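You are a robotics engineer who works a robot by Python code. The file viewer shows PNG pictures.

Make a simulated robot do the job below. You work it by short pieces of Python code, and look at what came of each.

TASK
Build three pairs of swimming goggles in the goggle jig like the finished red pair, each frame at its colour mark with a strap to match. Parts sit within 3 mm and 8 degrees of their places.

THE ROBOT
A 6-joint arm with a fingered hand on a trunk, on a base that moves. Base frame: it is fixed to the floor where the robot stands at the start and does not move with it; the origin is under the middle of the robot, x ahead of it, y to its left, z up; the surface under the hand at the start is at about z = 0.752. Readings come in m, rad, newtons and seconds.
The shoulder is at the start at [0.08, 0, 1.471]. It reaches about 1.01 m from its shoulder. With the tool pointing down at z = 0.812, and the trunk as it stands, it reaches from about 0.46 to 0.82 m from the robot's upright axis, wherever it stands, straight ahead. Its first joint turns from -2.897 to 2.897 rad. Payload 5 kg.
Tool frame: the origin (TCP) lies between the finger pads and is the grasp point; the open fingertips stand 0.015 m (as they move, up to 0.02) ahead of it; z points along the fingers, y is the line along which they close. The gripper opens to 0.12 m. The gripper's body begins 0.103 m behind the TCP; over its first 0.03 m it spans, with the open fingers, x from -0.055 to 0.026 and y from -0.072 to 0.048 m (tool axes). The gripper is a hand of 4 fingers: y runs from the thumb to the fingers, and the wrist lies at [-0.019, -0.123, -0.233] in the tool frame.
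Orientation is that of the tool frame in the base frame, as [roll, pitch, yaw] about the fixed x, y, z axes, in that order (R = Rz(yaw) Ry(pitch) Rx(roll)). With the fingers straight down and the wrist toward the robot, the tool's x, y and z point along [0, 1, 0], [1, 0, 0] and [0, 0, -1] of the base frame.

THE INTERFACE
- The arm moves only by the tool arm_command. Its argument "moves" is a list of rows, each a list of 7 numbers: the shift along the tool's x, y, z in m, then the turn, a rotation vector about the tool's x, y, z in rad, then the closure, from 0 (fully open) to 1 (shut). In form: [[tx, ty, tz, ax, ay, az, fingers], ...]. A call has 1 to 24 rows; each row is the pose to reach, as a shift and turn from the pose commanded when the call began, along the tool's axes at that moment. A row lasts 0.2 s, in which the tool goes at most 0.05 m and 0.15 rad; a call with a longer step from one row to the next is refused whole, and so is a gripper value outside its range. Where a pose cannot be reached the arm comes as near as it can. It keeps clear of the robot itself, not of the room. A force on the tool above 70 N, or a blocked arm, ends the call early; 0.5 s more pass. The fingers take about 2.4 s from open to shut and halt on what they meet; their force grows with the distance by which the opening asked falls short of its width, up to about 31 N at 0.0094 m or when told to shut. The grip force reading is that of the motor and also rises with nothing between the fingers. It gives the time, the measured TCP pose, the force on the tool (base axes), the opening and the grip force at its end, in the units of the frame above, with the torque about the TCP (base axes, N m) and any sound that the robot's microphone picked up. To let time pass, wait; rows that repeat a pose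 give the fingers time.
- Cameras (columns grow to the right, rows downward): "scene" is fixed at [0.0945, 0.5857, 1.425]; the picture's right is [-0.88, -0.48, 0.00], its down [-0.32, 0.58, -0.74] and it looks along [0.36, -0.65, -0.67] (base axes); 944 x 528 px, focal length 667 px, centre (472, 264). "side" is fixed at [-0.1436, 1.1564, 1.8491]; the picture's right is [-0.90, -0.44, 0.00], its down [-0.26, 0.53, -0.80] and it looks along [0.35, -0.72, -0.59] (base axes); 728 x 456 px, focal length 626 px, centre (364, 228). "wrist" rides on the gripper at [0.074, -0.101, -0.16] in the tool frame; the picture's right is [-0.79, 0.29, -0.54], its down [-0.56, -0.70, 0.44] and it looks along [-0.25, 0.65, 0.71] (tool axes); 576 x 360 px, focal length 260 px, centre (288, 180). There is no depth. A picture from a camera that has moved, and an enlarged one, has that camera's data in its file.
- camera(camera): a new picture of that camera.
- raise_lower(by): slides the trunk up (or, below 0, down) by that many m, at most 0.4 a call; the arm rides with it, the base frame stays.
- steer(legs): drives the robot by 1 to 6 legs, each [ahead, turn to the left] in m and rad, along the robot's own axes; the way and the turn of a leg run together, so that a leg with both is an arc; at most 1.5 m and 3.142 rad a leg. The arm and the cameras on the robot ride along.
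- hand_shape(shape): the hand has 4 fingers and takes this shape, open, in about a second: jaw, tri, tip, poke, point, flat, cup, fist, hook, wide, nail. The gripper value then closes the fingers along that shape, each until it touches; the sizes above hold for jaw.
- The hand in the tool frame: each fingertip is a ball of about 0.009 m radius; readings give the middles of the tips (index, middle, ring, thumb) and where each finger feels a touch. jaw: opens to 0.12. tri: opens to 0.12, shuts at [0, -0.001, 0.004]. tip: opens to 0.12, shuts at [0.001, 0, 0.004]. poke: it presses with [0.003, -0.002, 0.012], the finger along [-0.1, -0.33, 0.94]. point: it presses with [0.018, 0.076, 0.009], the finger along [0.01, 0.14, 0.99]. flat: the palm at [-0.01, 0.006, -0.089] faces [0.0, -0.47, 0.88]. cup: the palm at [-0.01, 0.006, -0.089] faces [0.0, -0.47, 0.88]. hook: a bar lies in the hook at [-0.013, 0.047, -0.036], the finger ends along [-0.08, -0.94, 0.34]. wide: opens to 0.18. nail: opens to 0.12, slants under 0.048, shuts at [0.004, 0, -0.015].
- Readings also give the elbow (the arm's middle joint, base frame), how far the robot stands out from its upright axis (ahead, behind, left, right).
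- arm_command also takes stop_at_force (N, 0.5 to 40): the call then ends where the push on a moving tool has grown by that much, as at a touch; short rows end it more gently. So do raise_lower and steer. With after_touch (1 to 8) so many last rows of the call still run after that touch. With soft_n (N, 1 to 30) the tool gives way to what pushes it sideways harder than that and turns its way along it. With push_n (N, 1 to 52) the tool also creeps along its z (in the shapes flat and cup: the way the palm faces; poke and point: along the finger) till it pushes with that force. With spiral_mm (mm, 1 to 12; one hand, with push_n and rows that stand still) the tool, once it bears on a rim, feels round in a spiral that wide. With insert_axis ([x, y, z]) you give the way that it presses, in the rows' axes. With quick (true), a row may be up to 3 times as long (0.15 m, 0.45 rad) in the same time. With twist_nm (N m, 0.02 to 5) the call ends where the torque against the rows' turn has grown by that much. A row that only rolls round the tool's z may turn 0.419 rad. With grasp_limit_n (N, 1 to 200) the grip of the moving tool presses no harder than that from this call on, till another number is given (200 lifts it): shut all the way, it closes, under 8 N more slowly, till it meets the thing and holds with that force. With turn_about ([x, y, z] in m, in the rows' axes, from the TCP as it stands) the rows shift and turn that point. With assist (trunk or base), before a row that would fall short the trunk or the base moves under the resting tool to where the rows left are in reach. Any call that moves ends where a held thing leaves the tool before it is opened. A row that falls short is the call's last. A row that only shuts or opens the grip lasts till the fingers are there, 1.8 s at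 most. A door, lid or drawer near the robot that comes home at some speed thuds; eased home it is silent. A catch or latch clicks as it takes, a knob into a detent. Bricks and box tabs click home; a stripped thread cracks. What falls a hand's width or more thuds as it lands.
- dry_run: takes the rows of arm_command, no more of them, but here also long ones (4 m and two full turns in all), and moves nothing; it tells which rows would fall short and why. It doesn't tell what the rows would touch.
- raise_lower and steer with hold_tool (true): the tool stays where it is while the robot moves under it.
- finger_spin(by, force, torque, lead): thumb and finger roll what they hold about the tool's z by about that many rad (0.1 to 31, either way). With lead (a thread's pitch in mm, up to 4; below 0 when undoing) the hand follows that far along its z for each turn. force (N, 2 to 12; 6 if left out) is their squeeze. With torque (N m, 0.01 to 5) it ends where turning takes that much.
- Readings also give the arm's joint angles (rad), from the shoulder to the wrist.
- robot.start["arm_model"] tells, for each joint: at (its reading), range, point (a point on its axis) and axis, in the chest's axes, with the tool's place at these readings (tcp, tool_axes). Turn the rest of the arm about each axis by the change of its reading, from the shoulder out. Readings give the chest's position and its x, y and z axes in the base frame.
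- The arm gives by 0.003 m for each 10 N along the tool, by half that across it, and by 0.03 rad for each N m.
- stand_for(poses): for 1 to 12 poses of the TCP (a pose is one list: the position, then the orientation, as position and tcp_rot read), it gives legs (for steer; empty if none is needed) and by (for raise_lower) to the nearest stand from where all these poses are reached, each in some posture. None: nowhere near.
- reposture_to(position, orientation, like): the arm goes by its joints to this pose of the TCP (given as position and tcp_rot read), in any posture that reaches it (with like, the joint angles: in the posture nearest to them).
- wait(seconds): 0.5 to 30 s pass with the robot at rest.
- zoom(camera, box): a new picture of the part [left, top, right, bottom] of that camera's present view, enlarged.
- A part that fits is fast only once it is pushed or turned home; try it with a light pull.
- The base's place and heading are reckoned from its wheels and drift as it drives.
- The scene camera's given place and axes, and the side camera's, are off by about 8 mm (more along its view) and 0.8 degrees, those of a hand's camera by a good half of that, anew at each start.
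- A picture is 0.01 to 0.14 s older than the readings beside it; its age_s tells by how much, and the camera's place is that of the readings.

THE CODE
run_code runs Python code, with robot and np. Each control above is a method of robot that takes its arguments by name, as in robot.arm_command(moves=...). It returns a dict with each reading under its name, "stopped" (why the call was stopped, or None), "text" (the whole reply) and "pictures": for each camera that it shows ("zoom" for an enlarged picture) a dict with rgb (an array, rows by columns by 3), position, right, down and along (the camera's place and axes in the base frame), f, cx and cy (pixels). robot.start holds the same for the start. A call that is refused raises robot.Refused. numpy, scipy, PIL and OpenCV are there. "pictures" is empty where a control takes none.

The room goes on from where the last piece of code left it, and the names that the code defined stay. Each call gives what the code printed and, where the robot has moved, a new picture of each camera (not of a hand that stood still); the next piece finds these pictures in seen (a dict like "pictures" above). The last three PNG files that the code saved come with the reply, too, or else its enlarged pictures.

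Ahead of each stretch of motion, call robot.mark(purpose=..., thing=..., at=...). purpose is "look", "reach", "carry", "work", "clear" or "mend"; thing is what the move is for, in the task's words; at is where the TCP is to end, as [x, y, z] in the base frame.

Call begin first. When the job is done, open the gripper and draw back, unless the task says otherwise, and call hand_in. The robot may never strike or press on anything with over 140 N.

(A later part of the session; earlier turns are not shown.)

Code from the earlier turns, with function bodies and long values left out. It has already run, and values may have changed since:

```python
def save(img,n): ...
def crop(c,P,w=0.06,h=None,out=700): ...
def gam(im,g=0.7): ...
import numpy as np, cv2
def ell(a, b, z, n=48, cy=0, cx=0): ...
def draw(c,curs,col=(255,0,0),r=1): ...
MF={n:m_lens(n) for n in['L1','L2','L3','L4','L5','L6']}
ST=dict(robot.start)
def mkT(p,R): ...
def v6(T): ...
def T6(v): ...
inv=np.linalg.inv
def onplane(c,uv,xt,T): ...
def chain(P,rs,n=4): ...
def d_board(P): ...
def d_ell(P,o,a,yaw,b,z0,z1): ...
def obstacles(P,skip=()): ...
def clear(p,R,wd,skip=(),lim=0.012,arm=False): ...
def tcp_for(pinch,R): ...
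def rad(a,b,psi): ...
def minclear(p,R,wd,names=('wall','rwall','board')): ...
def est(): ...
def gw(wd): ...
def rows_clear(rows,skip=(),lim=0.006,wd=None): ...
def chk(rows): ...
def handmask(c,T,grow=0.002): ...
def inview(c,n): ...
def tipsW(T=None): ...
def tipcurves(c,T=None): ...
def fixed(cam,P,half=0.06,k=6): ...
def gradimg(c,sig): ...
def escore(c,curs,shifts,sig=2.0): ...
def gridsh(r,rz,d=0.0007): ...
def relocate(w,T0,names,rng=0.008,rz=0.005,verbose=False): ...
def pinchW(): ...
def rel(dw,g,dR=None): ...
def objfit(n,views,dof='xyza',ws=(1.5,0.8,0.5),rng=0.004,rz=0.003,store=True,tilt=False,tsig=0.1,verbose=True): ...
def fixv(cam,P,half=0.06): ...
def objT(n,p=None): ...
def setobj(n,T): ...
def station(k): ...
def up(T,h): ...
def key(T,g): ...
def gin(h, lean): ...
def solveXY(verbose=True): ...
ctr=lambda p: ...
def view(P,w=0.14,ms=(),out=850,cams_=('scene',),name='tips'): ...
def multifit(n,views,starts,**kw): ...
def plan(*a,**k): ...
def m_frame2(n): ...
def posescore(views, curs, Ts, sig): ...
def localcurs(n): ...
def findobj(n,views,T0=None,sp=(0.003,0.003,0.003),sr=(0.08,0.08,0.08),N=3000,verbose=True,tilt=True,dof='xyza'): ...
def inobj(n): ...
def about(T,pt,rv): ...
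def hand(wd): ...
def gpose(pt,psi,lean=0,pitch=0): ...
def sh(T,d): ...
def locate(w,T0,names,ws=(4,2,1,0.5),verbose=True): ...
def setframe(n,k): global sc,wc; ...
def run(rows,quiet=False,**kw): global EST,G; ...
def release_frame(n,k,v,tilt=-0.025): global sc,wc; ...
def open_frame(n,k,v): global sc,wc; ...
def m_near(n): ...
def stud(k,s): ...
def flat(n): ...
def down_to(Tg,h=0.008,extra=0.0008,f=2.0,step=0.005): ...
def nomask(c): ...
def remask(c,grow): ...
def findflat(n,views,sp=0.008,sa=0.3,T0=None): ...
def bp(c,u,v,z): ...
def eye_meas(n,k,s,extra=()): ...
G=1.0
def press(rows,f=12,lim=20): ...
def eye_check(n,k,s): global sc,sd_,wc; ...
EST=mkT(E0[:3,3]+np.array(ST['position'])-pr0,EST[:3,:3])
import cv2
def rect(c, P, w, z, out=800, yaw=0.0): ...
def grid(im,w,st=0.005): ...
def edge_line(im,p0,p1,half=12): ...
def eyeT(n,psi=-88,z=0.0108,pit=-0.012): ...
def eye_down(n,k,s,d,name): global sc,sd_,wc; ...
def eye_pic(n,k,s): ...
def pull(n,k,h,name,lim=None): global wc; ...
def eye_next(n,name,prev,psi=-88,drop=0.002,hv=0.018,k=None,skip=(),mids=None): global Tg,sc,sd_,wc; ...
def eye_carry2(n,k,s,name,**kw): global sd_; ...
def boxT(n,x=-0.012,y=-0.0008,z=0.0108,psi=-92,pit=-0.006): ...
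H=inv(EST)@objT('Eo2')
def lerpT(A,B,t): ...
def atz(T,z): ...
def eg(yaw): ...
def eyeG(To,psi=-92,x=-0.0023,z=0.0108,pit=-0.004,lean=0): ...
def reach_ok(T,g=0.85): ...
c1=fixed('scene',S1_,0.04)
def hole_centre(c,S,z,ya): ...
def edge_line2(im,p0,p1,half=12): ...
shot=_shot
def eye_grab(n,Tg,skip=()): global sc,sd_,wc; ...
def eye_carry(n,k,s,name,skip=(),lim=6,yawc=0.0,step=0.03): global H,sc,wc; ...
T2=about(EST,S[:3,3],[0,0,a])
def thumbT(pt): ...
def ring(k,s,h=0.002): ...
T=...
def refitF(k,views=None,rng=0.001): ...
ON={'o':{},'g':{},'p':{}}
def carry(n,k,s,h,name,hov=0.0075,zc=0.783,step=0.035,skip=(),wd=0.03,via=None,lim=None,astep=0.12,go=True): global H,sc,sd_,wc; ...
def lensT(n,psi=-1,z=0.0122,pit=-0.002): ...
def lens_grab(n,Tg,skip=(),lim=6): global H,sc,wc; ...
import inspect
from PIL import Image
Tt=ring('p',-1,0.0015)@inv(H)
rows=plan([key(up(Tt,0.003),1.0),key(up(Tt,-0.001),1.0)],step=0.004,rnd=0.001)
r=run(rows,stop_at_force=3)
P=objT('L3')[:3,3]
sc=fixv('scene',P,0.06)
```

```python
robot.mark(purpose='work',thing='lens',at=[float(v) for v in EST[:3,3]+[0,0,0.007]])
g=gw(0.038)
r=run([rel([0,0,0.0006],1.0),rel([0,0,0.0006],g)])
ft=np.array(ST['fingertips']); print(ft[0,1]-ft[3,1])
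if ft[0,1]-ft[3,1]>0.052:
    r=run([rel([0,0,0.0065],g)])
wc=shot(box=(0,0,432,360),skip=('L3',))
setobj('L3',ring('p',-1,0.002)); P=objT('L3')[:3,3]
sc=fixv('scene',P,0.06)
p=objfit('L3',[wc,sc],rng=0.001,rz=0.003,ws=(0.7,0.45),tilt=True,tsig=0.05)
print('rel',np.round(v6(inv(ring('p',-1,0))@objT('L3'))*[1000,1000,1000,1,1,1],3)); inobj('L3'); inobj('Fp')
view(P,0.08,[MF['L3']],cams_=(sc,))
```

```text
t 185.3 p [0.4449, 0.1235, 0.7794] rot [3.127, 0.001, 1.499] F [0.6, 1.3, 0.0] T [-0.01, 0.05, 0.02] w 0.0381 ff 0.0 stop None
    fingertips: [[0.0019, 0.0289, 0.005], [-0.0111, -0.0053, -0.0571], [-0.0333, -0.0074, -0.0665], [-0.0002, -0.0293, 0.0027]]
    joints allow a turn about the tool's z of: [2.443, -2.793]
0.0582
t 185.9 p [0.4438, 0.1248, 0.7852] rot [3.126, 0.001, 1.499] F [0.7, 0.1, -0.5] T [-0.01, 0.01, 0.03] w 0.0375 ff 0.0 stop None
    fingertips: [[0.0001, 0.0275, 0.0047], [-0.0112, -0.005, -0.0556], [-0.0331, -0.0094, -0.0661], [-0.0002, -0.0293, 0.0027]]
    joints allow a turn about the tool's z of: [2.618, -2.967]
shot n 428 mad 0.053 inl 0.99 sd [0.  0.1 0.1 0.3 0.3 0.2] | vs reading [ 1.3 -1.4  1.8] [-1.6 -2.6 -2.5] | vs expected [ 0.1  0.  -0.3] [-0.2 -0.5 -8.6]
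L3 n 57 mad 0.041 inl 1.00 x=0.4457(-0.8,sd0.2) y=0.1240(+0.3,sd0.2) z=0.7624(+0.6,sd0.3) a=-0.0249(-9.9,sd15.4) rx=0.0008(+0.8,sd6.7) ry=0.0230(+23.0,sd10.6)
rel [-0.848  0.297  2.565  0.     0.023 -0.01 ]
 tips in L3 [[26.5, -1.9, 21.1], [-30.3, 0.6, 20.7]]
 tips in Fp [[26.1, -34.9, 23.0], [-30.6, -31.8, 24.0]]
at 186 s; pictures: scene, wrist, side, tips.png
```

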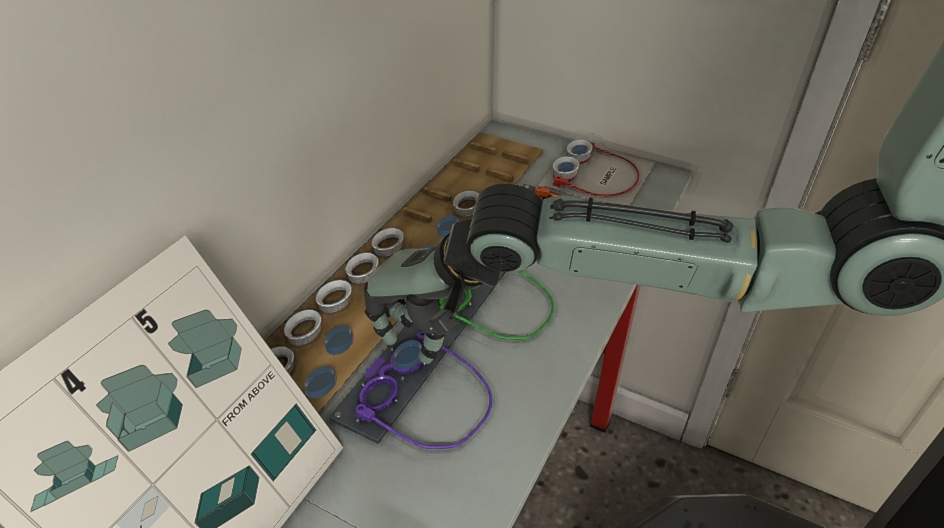

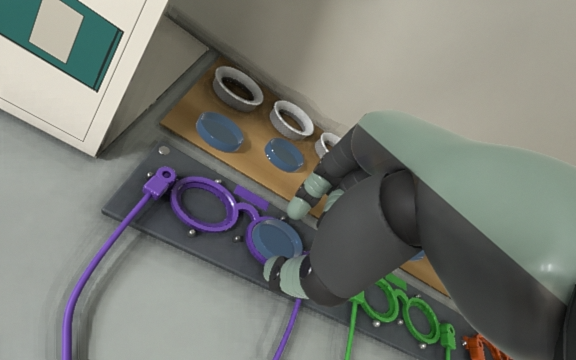

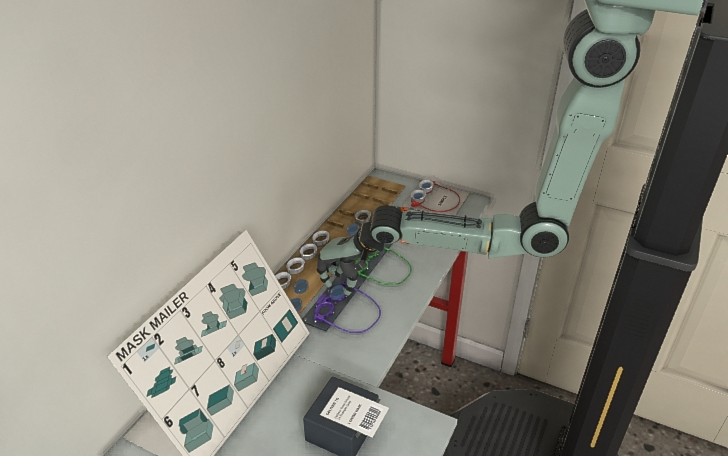

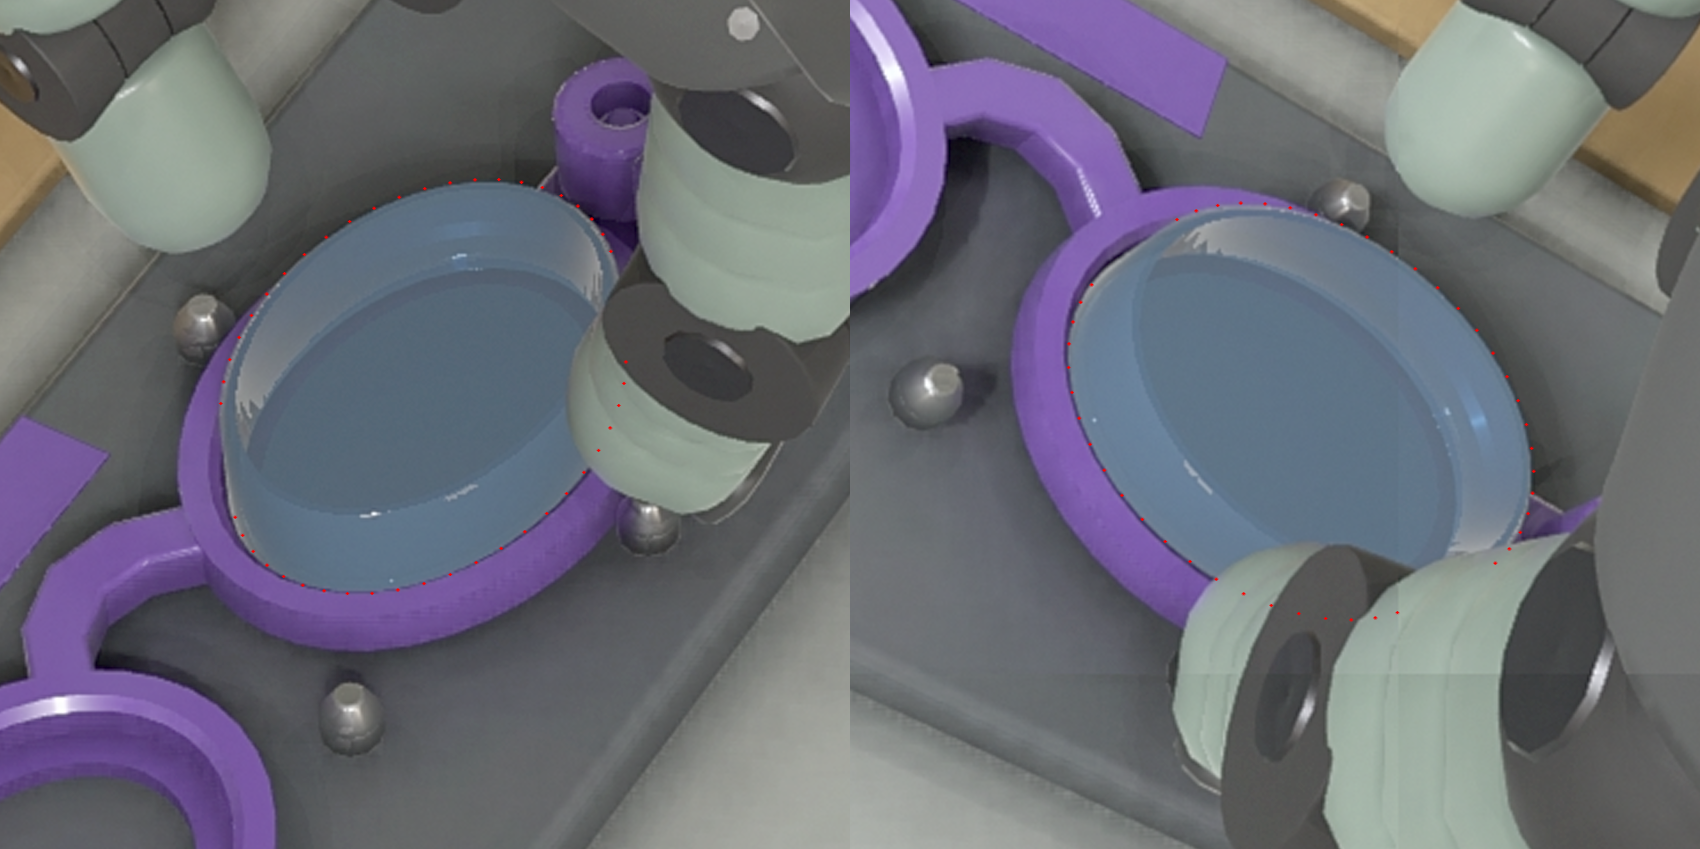

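```python
robot.mark(purpose='work',thing='lens',at=[float(v) for v in EST[:3,3]+[0.0017,0,-0.003]])
g=gw(0.024)
r=run([rel([0.0018,0.0003,0],g)],grasp_limit_n=20)
r=press([rel([0,0,0],g)]*6,f=10,lim=20)
wc=shot(box=(0,0,432,360),skip=('L3',))
P=objT('L3')[:3,3]
sc=fixv('scene',P,0.06)
p=objfit('L3',[wc,sc],rng=0.001,rz=0.002,ws=(0.7,0.45),tilt=True,tsig=0.05)
print('rel',np.round(v6(inv(ring('p',-1,0))@objT('L3'))*[1000,1000,1000,1,1,1],3)); inobj('L3'); inobj('Fp')
view(P,0.08,[MF['L3']],cams_=(sc,))
```

```text
t 186.6 p [0.445, 0.1247, 0.7859] rot [3.127, 0.001, 1.499] F [-0.3, 0.0, -0.3] T [0.0, 0.0, -0.03] w 0.0268 ff 0.0 stop None
    fingertips: [[0.0005, 0.0207, 0.0043], [-0.0112, -0.005, -0.0556], [-0.0331, -0.0094, -0.0661], [0.0001, -0.0256, 0.0032]]
    joints allow a turn about the tool's z of: [2.443, -2.967]
t 188.3 p [0.4473, 0.1251, 0.7791] rot [3.124, 0.0, 1.498] F [-1.2, 1.4, 8.1] T [-0.01, 0.05, -0.03] w 0.0253 ff 4.5 stop None
    mean force: [-0.95, 0.52, 6.39]
    fingertips: [[0.0005, 0.0207, 0.0043], [-0.0108, -0.0036, -0.0637], [-0.0333, -0.007, -0.0717], [-0.0001, -0.0226, 0.0028]]
    touch: [[-0.0003, 0.0159, 0.0085], -, -, [-0.0002, -0.0168, 0.0077]]
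    joints allow a turn about the tool's z of: [2.443, -2.793]
went [ 2.3  0.4 -6.8] HEARD None
shot n 377 mad 0.054 inl 0.99 sd [0.1 0.1 0.1 0.3 0.3 0.2] | vs reading [ 0.4 -1.   1.4] [-0.6 -1.  -2.2] | vs expected [-1.6  0.1  0.3] [-0.6 -1.  -2.2]
L3 n 42 mad 0.028 inl 0.93 x=0.4469(+1.2,sd0.2) y=0.1238(-0.2,sd0.2) z=0.7630(+0.6,sd0.3) a=-0.0282(-3.2,sd28.7) rx=0.0024(+1.6,sd11.1) ry=0.0125(-10.5,sd17.8)
rel [ 3.85e-01  1.18e-01  3.14e+00  2.00e-03  1.30e-02 -1.30e-02]
 tips in L3 [[21.4, -0.1, 13.9], [-22.0, 1.3, 14.1]] touch [16.7 -0.7  9.6] touch [-16.    0.9   9.4]
 tips in Fp [[21.9, -33.3, 16.8], [-21.4, -31.3, 17.5]] touch [ 17.1 -33.8  12.5] touch [-15.5 -31.8  12.7]
at 188 s; pictures: scene, wrist, side, tips.png
```

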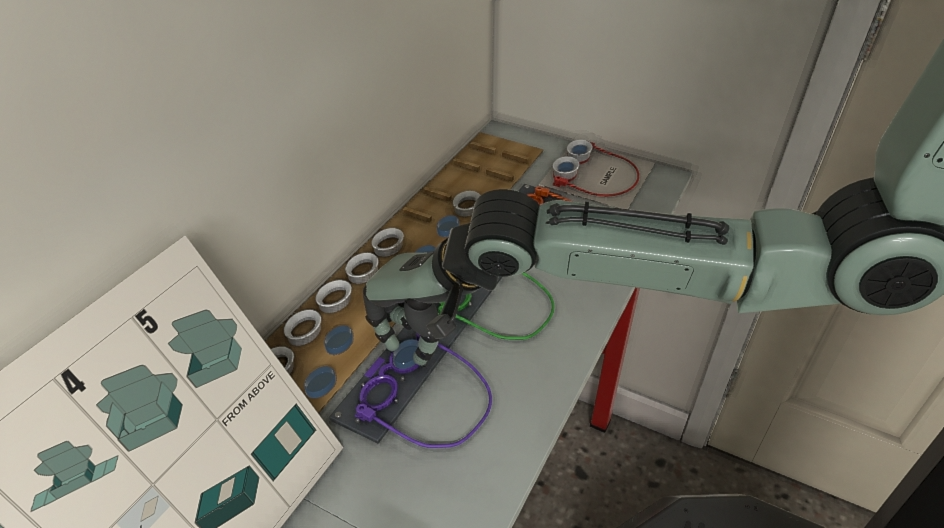

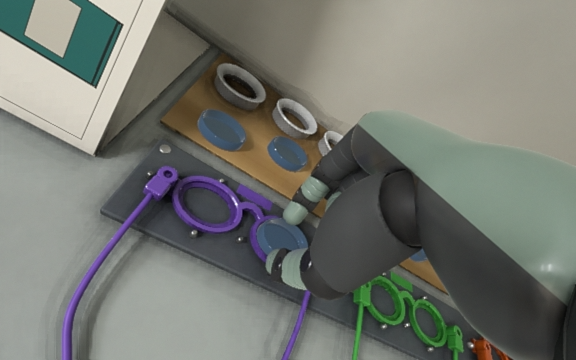

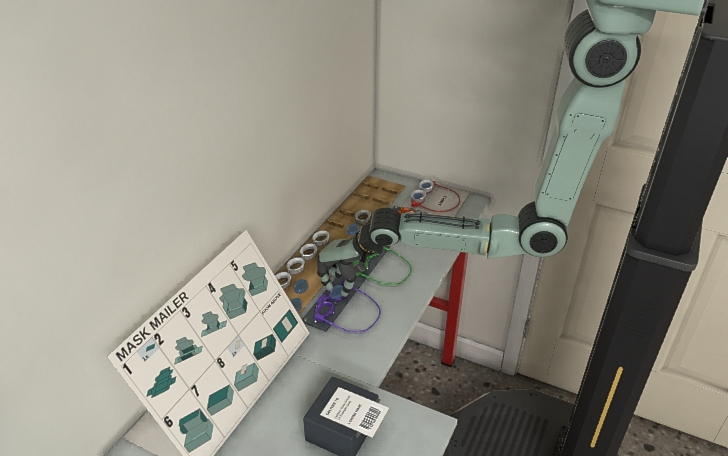

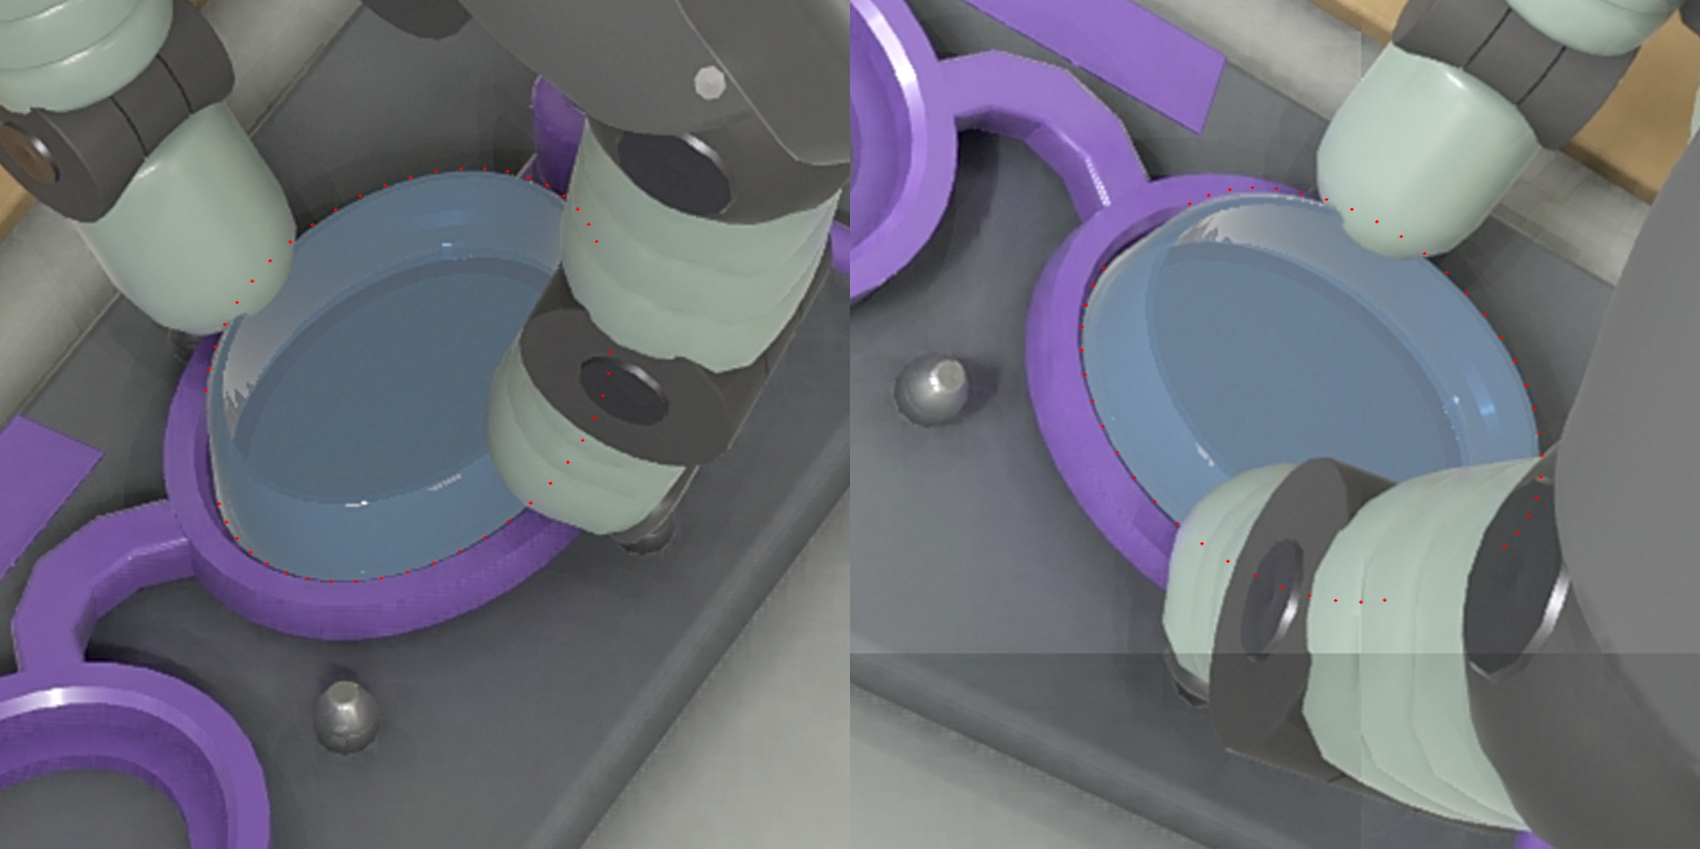

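```python
robot.mark(purpose='work',thing='lens',at=[float(v) for v in EST[:3,3]+[0,0,-0.001]])
g=gw(0.020)
r=press([rel([0,0,0],g)]*7,f=16,lim=20)
wc=shot(box=(0,0,432,360),skip=('L3','Fp','Ep1','Ep2'))
refitF('p',[wc])
P=objT('L3')[:3,3]
sc=fixv('scene',P,0.06)
p=objfit('L3',[wc,sc],rng=0.001,rz=0.002,ws=(0.7,0.45),tilt=True,tsig=0.05)
print('rel',np.round(v6(inv(ring('p',-1,0))@objT('L3'))*[1000,1000,1000,1,1,1],3)); inobj('L3'); inobj('Fp')
view(P,0.08,[MF['L3']],cams_=(sc,))
```

```text
t 190.0 p [0.4481, 0.1259, 0.7789] rot [3.126, -0.002, 1.498] F [-4.2, 0.0, 15.2] T [0.0, 0.28, -0.06] w 0.0251 ff 5.0 stop None
    mean force: [-3.34, 0.32, 15.77]
    fingertips: [[0.0005, 0.0207, 0.0043], [-0.0107, -0.0039, -0.0606], [-0.0325, -0.0068, -0.0713], [-0.0011, -0.023, 0.004]]
    touch: [[0.0006, 0.0158, 0.0082], -, -, [-0.0019, -0.0202, 0.0099]]
    joints allow a turn about the tool's z of: [2.269, -2.618]
went [ 0.8  0.8 -0.2] HEARD None
shot n 329 mad 0.052 inl 0.99 sd [0.1 0.1 0.1 0.3 0.3 0.2] | vs reading [ 0.1 -1.2  1.3] [-2.  -0.8 -2.7] | vs expected [-0.3 -0.3 -0.1] [-2.  -0.8 -2.7]
Fp n 102 mad 0.065 inl 0.97 x=0.4479(+0.8,sd0.0) y=0.1562(-0.5,sd0.0) a=0.0018(+16.8,sd0.9)
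L3 n 39 mad 0.036 inl 0.97 x=0.4471(+0.1,sd0.2) y=0.1239(+0.0,sd0.2) z=0.7629(-0.0,sd0.3) a=-0.0255(+2.7,sd29.0) rx=0.0057(+3.4,sd10.9) ry=0.0063(-6.2,sd18.5)
rel [-0.868  0.671  3.111  0.006  0.006 -0.027]
 tips in L3 [[21.8, 0.4, 13.4], [-21.9, 0.9, 12.7]] touch [17.   0.7  9.4] touch [-19.   -0.    6.9]
 tips in Fp [[21.0, -32.6, 16.4], [-22.7, -30.9, 16.0]] touch [ 16.2 -32.2  12.4] touch [-19.9 -31.9  10.1]
at 190 s; pictures: scene, wrist, side, tips.png
```

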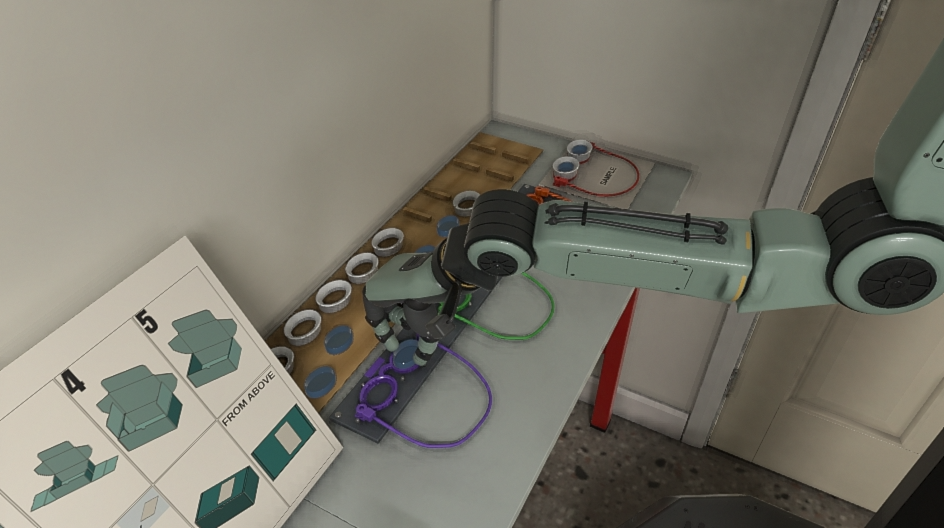

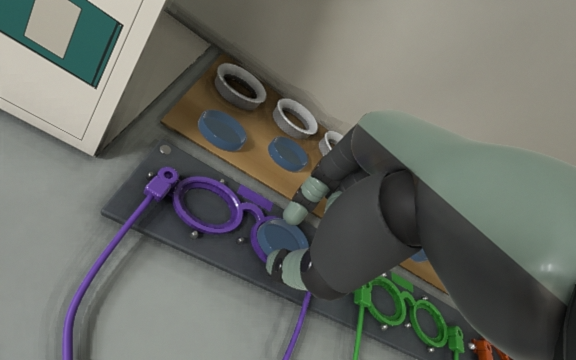

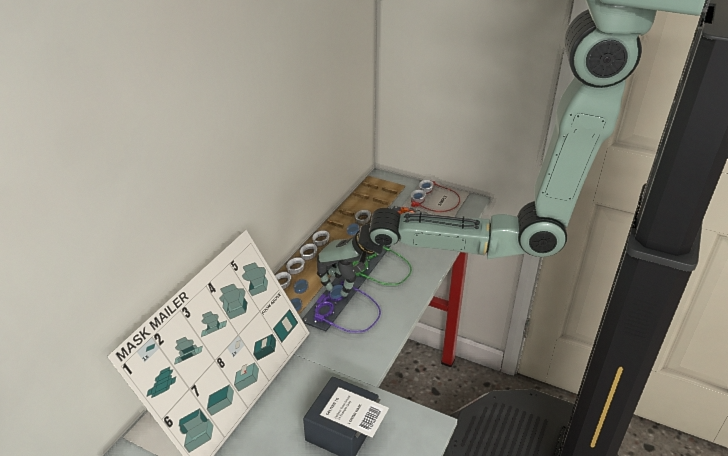

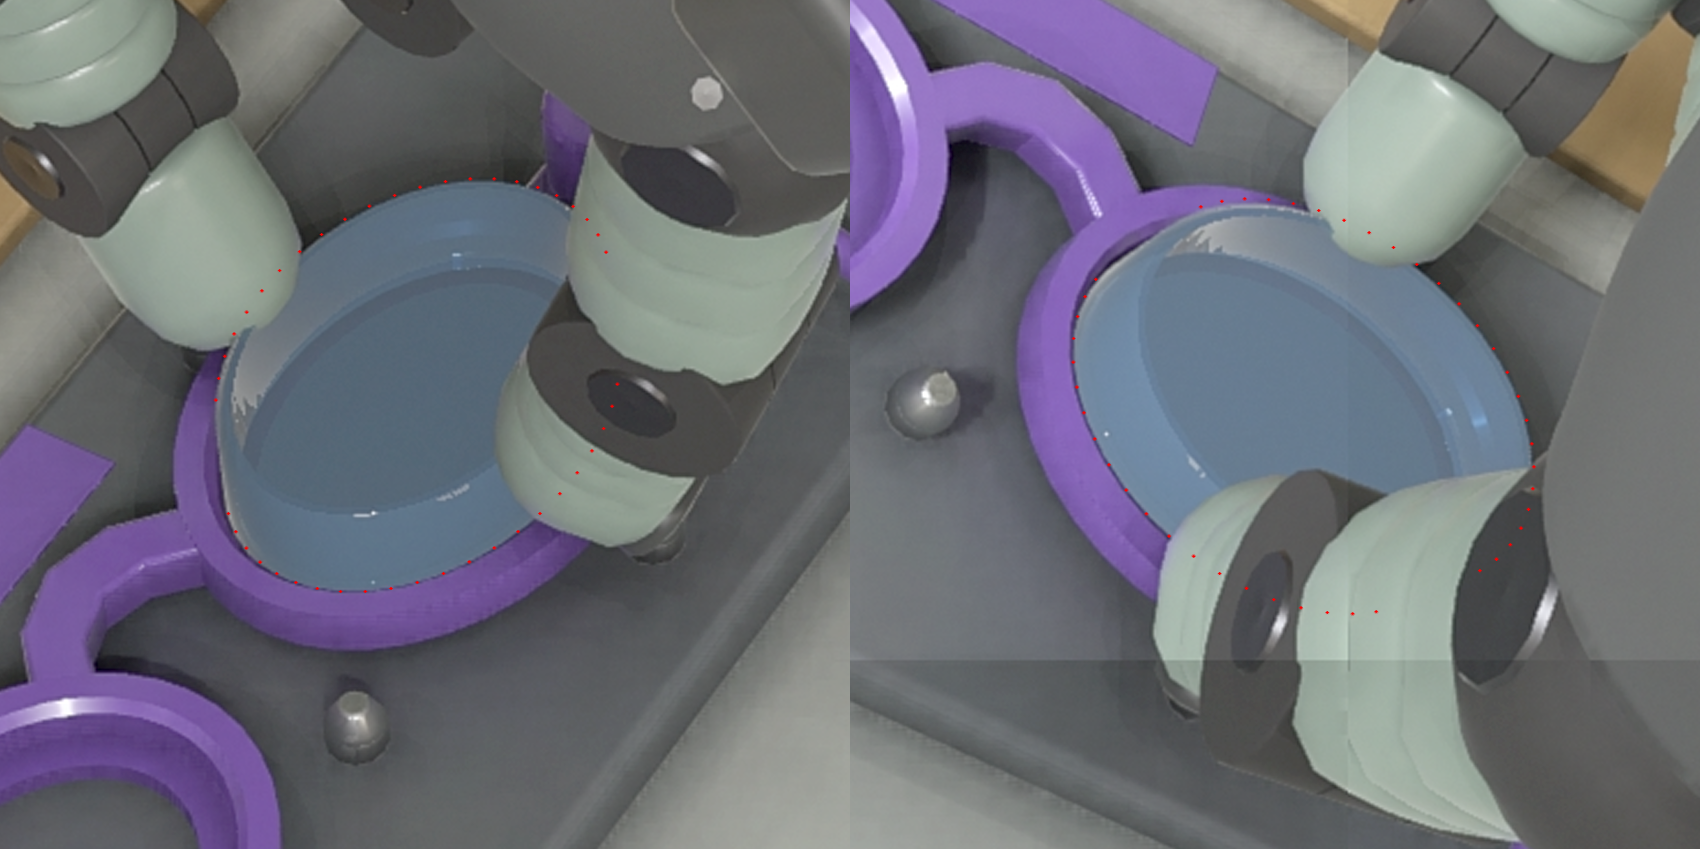

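```python
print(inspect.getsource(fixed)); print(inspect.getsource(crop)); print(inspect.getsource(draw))
def ell(T,a,b,z,n=90):
    t=np.linspace(0,2*np.pi,n,endpoint=False); return (np.stack([a*np.cos(t),b*np.sin(t),0*t+z,0*t+1],1)@T.T)[:,:3]
def proj_(c,Q):
    d=Q-np.array(c['position']); zz=d@np.array(c['along'])
    return np.stack([c['cx']+c['f']*(d@np.array(c['right']))/zz,c['cy']+c['f']*(d@np.array(c['down']))/zz],1)
def ovl(c,P,w,curves,out=850):
    cc=crop(c,P,w,out=out); im=gam(cc['rgb']).copy()
    for Q,col in curves:
        for u,v in proj_(cc,Q): cv2.circle(im,(int(round(u-0.5)),int(round(v-0.5))),1,col,-1)
    return im[:out-1,:out-1]
T=ring('p',-1,0); P=(T@[0,0,0.008,1])[:3]
cur_=[(ell(T,0.0165,0.0225,0.0127),(255,0,0))]
T2=ring('p',1,0); P2=(T2@[0,0,0.003,1])[:3]
sc2=fixv('scene',P2,0.04); sc=fixv('scene',P,0.04)
cur2=[(ell(T2,0.0175,0.0235,0.0055),(255,0,0)),(ell(T2,0.0175,0.0235,0.0016),(0,255,0)),(ell(T2,0.015,0.021,0.0016),(255,255,0))]
save(np.hstack([ovl(sc,P,0.06,cur_),ovl(wc,P,0.06,cur_)]),'a1')
save(np.hstack([ovl(sc2,P2,0.06,cur2),ovl(wc,P2,0.06,cur2)]),'a2')
Pr=np.array([0.433,-0.41,0.765]); c1=fixed('scene',Pr,0.08); c2=fixed('side',Pr,0.08)
save(np.hstack([ovl(c1,Pr,0.13,[]),ovl(c2,Pr,0.13,[])]),'a3')
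```

```text
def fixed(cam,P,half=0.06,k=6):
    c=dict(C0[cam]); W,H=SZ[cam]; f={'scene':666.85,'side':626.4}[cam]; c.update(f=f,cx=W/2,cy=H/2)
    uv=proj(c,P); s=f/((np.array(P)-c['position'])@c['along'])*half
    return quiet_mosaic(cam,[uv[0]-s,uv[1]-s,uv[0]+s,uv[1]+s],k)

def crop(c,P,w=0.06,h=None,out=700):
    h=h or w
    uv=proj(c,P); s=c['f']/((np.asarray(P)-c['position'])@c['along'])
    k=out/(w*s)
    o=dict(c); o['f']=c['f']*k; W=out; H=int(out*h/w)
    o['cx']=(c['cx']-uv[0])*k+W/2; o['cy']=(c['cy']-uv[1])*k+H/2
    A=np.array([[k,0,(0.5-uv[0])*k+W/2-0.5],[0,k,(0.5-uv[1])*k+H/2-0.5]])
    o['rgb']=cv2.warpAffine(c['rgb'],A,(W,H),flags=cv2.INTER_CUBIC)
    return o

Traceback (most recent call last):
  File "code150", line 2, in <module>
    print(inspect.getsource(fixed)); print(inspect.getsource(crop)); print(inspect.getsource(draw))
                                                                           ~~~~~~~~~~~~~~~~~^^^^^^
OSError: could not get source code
at 190 s; pictures: none, as the robot has not moved
```

```python
def ell(T,a,b,z,n=90):
    t=np.linspace(0,2*np.pi,n,endpoint=False); return (np.stack([a*np.cos(t),b*np.sin(t),0*t+z,0*t+1],1)@T.T)[:,:3]
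def proj_(c,Q):
    d=Q-np.array(c['position']); zz=d@np.array(c['along'])
    return np.stack([c['cx']+c['f']*(d@np.array(c['right']))/zz,c['cy']+c['f']*(d@np.array(c['down']))/zz],1)
def ovl(c,P,w,curves,out=850):
    cc=crop(c,P,w,out=out); im=gam(cc['rgb']).copy()
    for Q,col in curves:
        for u,v in proj_(cc,Q): cv2.circle(im,(int(round(u-0.5)),int(round(v-0.5))),1,col,-1)
    return im[:out-1,:out-1]
T=ring('p',-1,0); P=(T@[0,0,0.008,1])[:3]
cur_=[(ell(T,0.0165,0.0225,0.0127),(255,0,0))]
T2=ring('p',1,0); P2=(T2@[0,0,0.003,1])[:3]
sc2=fixv('scene',P2,0.04); sc=fixv('scene',P,0.04)
cur2=[(ell(T2,0.0175,0.0235,0.0055),(255,0,0)),(ell(T2,0.0175,0.0235,0.0016),(0,255,0)),(ell(T2,0.015,0.021,0.0016),(255,255,0))]
save(np.hstack([ovl(sc,P,0.06,cur_),ovl(wc,P,0.06,cur_)]),'a1')
save(np.hstack([ovl(sc2,P2,0.06,cur2),ovl(wc,P2,0.06,cur2)]),'a2')
Pr=np.array([0.433,-0.41,0.765]); c1=fixed('scene',Pr,0.08); c2=fixed('side',Pr,0.08)
save(np.hstack([ovl(c1,Pr,0.13,[]),ovl(c2,Pr,0.13,[])]),'a3')
```

```text
at 190 s; pictures: a1.png, a2.png, a3.png
```

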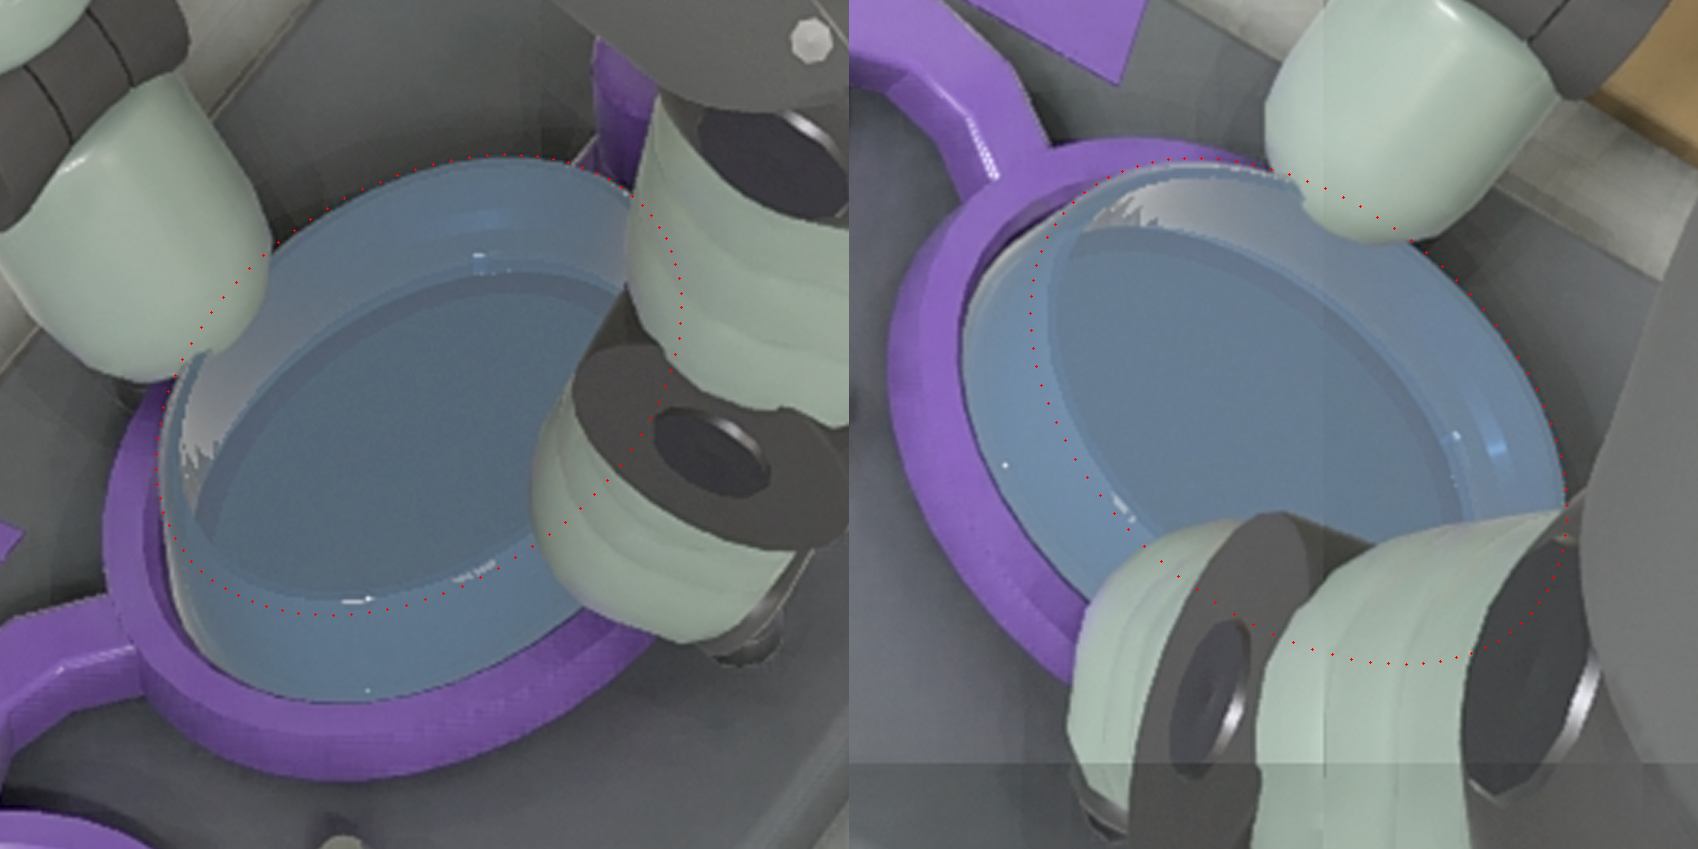

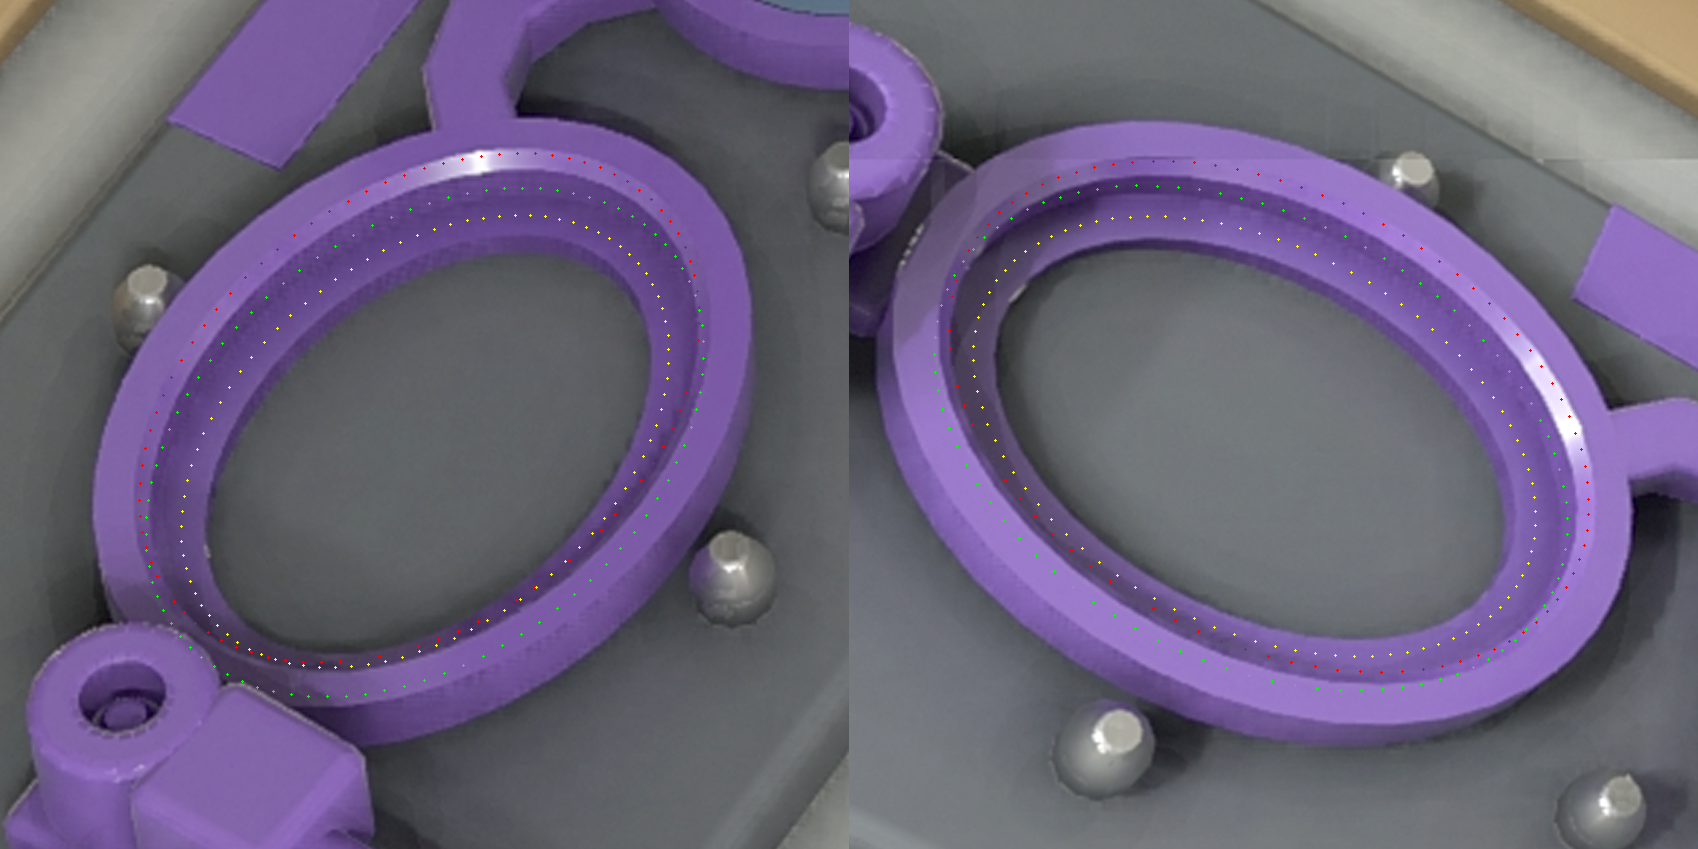

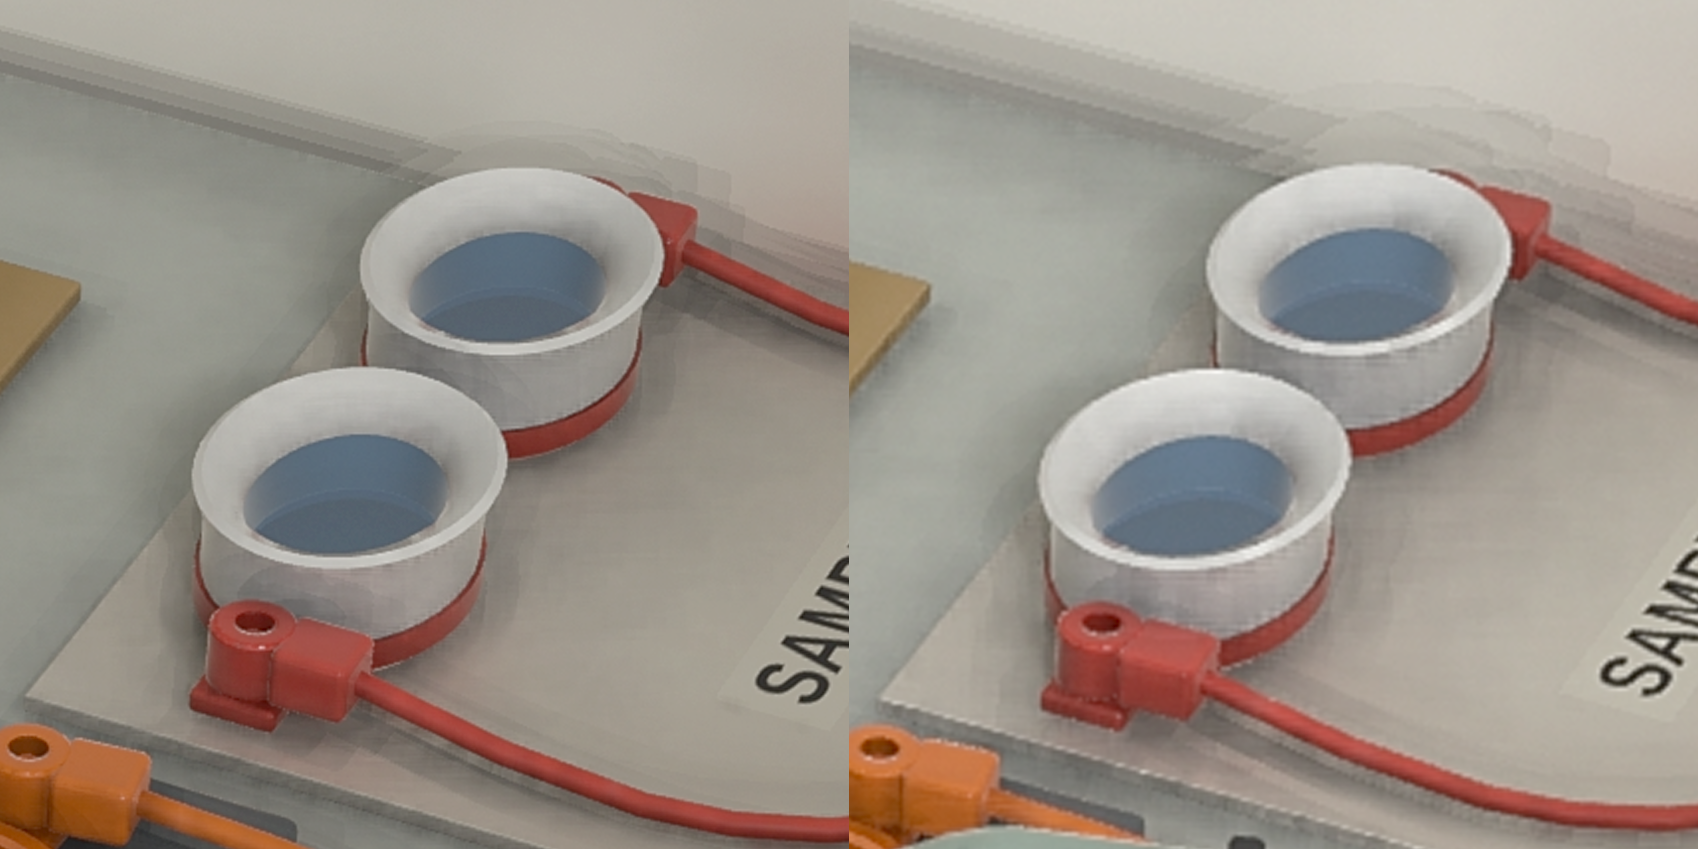

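```python
robot.mark(purpose='work',thing='lens',at=[float(v) for v in EST[:3,3]+[0,0,0.001]])
g=gw(0.016); E0=EST.copy(); pr0=np.array(ST['position'])
r=run([rel([-0.0005,0,0.006],G),rel([-0.0005,0,0.0105],G),rel([-0.0005,0,0.0105],g)])
EST[:3,3]=E0[:3,3]+np.array(ST['position'])-pr0; inobj('Fp')
r=press([rel([0,0,0],g)]*8,f=24,lim=30)
wc=shot(box=(0,0,432,360),skip=('L3','Fp','Ep1','Ep2'))
ON['p']['L3']=(-1,0.0015); refitF('p',[wc]); inobj('Fp')
T=ring('p',-1,0); P=(T@[0,0,0.008,1])[:3]; sc=fixv('scene',P,0.04)
cur_=[(ell(T,0.0165,0.0225,0.0127),(255,0,0))]
save(np.hstack([ovl(sc,P,0.06,cur_),ovl(wc,P,0.06,cur_)]),'a1')
```

```text
t 191.4 p [0.4471, 0.1251, 0.784] rot [3.126, 0.0, 1.499] F [0.6, -0.6, 3.9] T [0.02, -0.01, 0.0] w 0.0177 ff 8.9 stop None
    fingertips: [[0.0019, 0.0155, 0.0036], [-0.0108, -0.0043, -0.0613], [-0.0325, -0.0068, -0.0713], [0.0002, -0.0151, 0.0017]]
    touch: [[-0.0009, 0.0152, 0.0131], -, -, [-0.0008, -0.0155, 0.0129]]
    joints allow a turn about the tool's z of: [2.443, -2.793]
 tips in Fp [[14.9, -31.6, 22.1], [-15.8, -31.0, 23.5]] touch [ 14.6 -34.4  12.6] touch [-16.  -31.9  12.3]
t 193.2 p [0.4489, 0.1261, 0.7835] rot [3.122, -0.002, 1.497] F [-3.7, -1.5, 23.9] T [-0.01, 0.31, -0.05] w 0.0181 ff 7.9 stop None
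    mean force: [-3.49, -0.65, 21.09]
    fingertips: [[0.0021, 0.0136, 0.0041], [-0.0102, -0.0034, -0.0694], [-0.0334, -0.0048, -0.0786], [0.0005, -0.0155, 0.0017]]
    touch: [[-0.0009, 0.0138, 0.0129], -, -, [-0.0013, -0.017, 0.0124]]
    joints allow a turn about the tool's z of: [2.269, -2.618]
went [ 1.8  1.  -0.5] HEARD None
Traceback (most recent call last):
  File "code152", line 7, in <module>
    wc=shot(box=(0,0,432,360),skip=('L3','Fp','Ep1','Ep2'))
  File "code28", line 25, in shot
    names=[n for n in (use or MF) if n not in skip and inview(w,n)]
                                                       ~~~~~~^^^^^
  File "code25", line 16, in inview
    P=np.vstack([x[0][0] for x in MF[n](par)]); z=(P-c['position'])@c['along']; uv=pj(c,P); H,W=c['rgb'].shape[:2]
                                  ~~~~~^^^^^
TypeError: ell() missing 1 required positional argument: 'z'
at 193 s; pictures: scene, wrist, side, 2041_zoom.png, 2042_zoom.png, 2043_zoom.png
```

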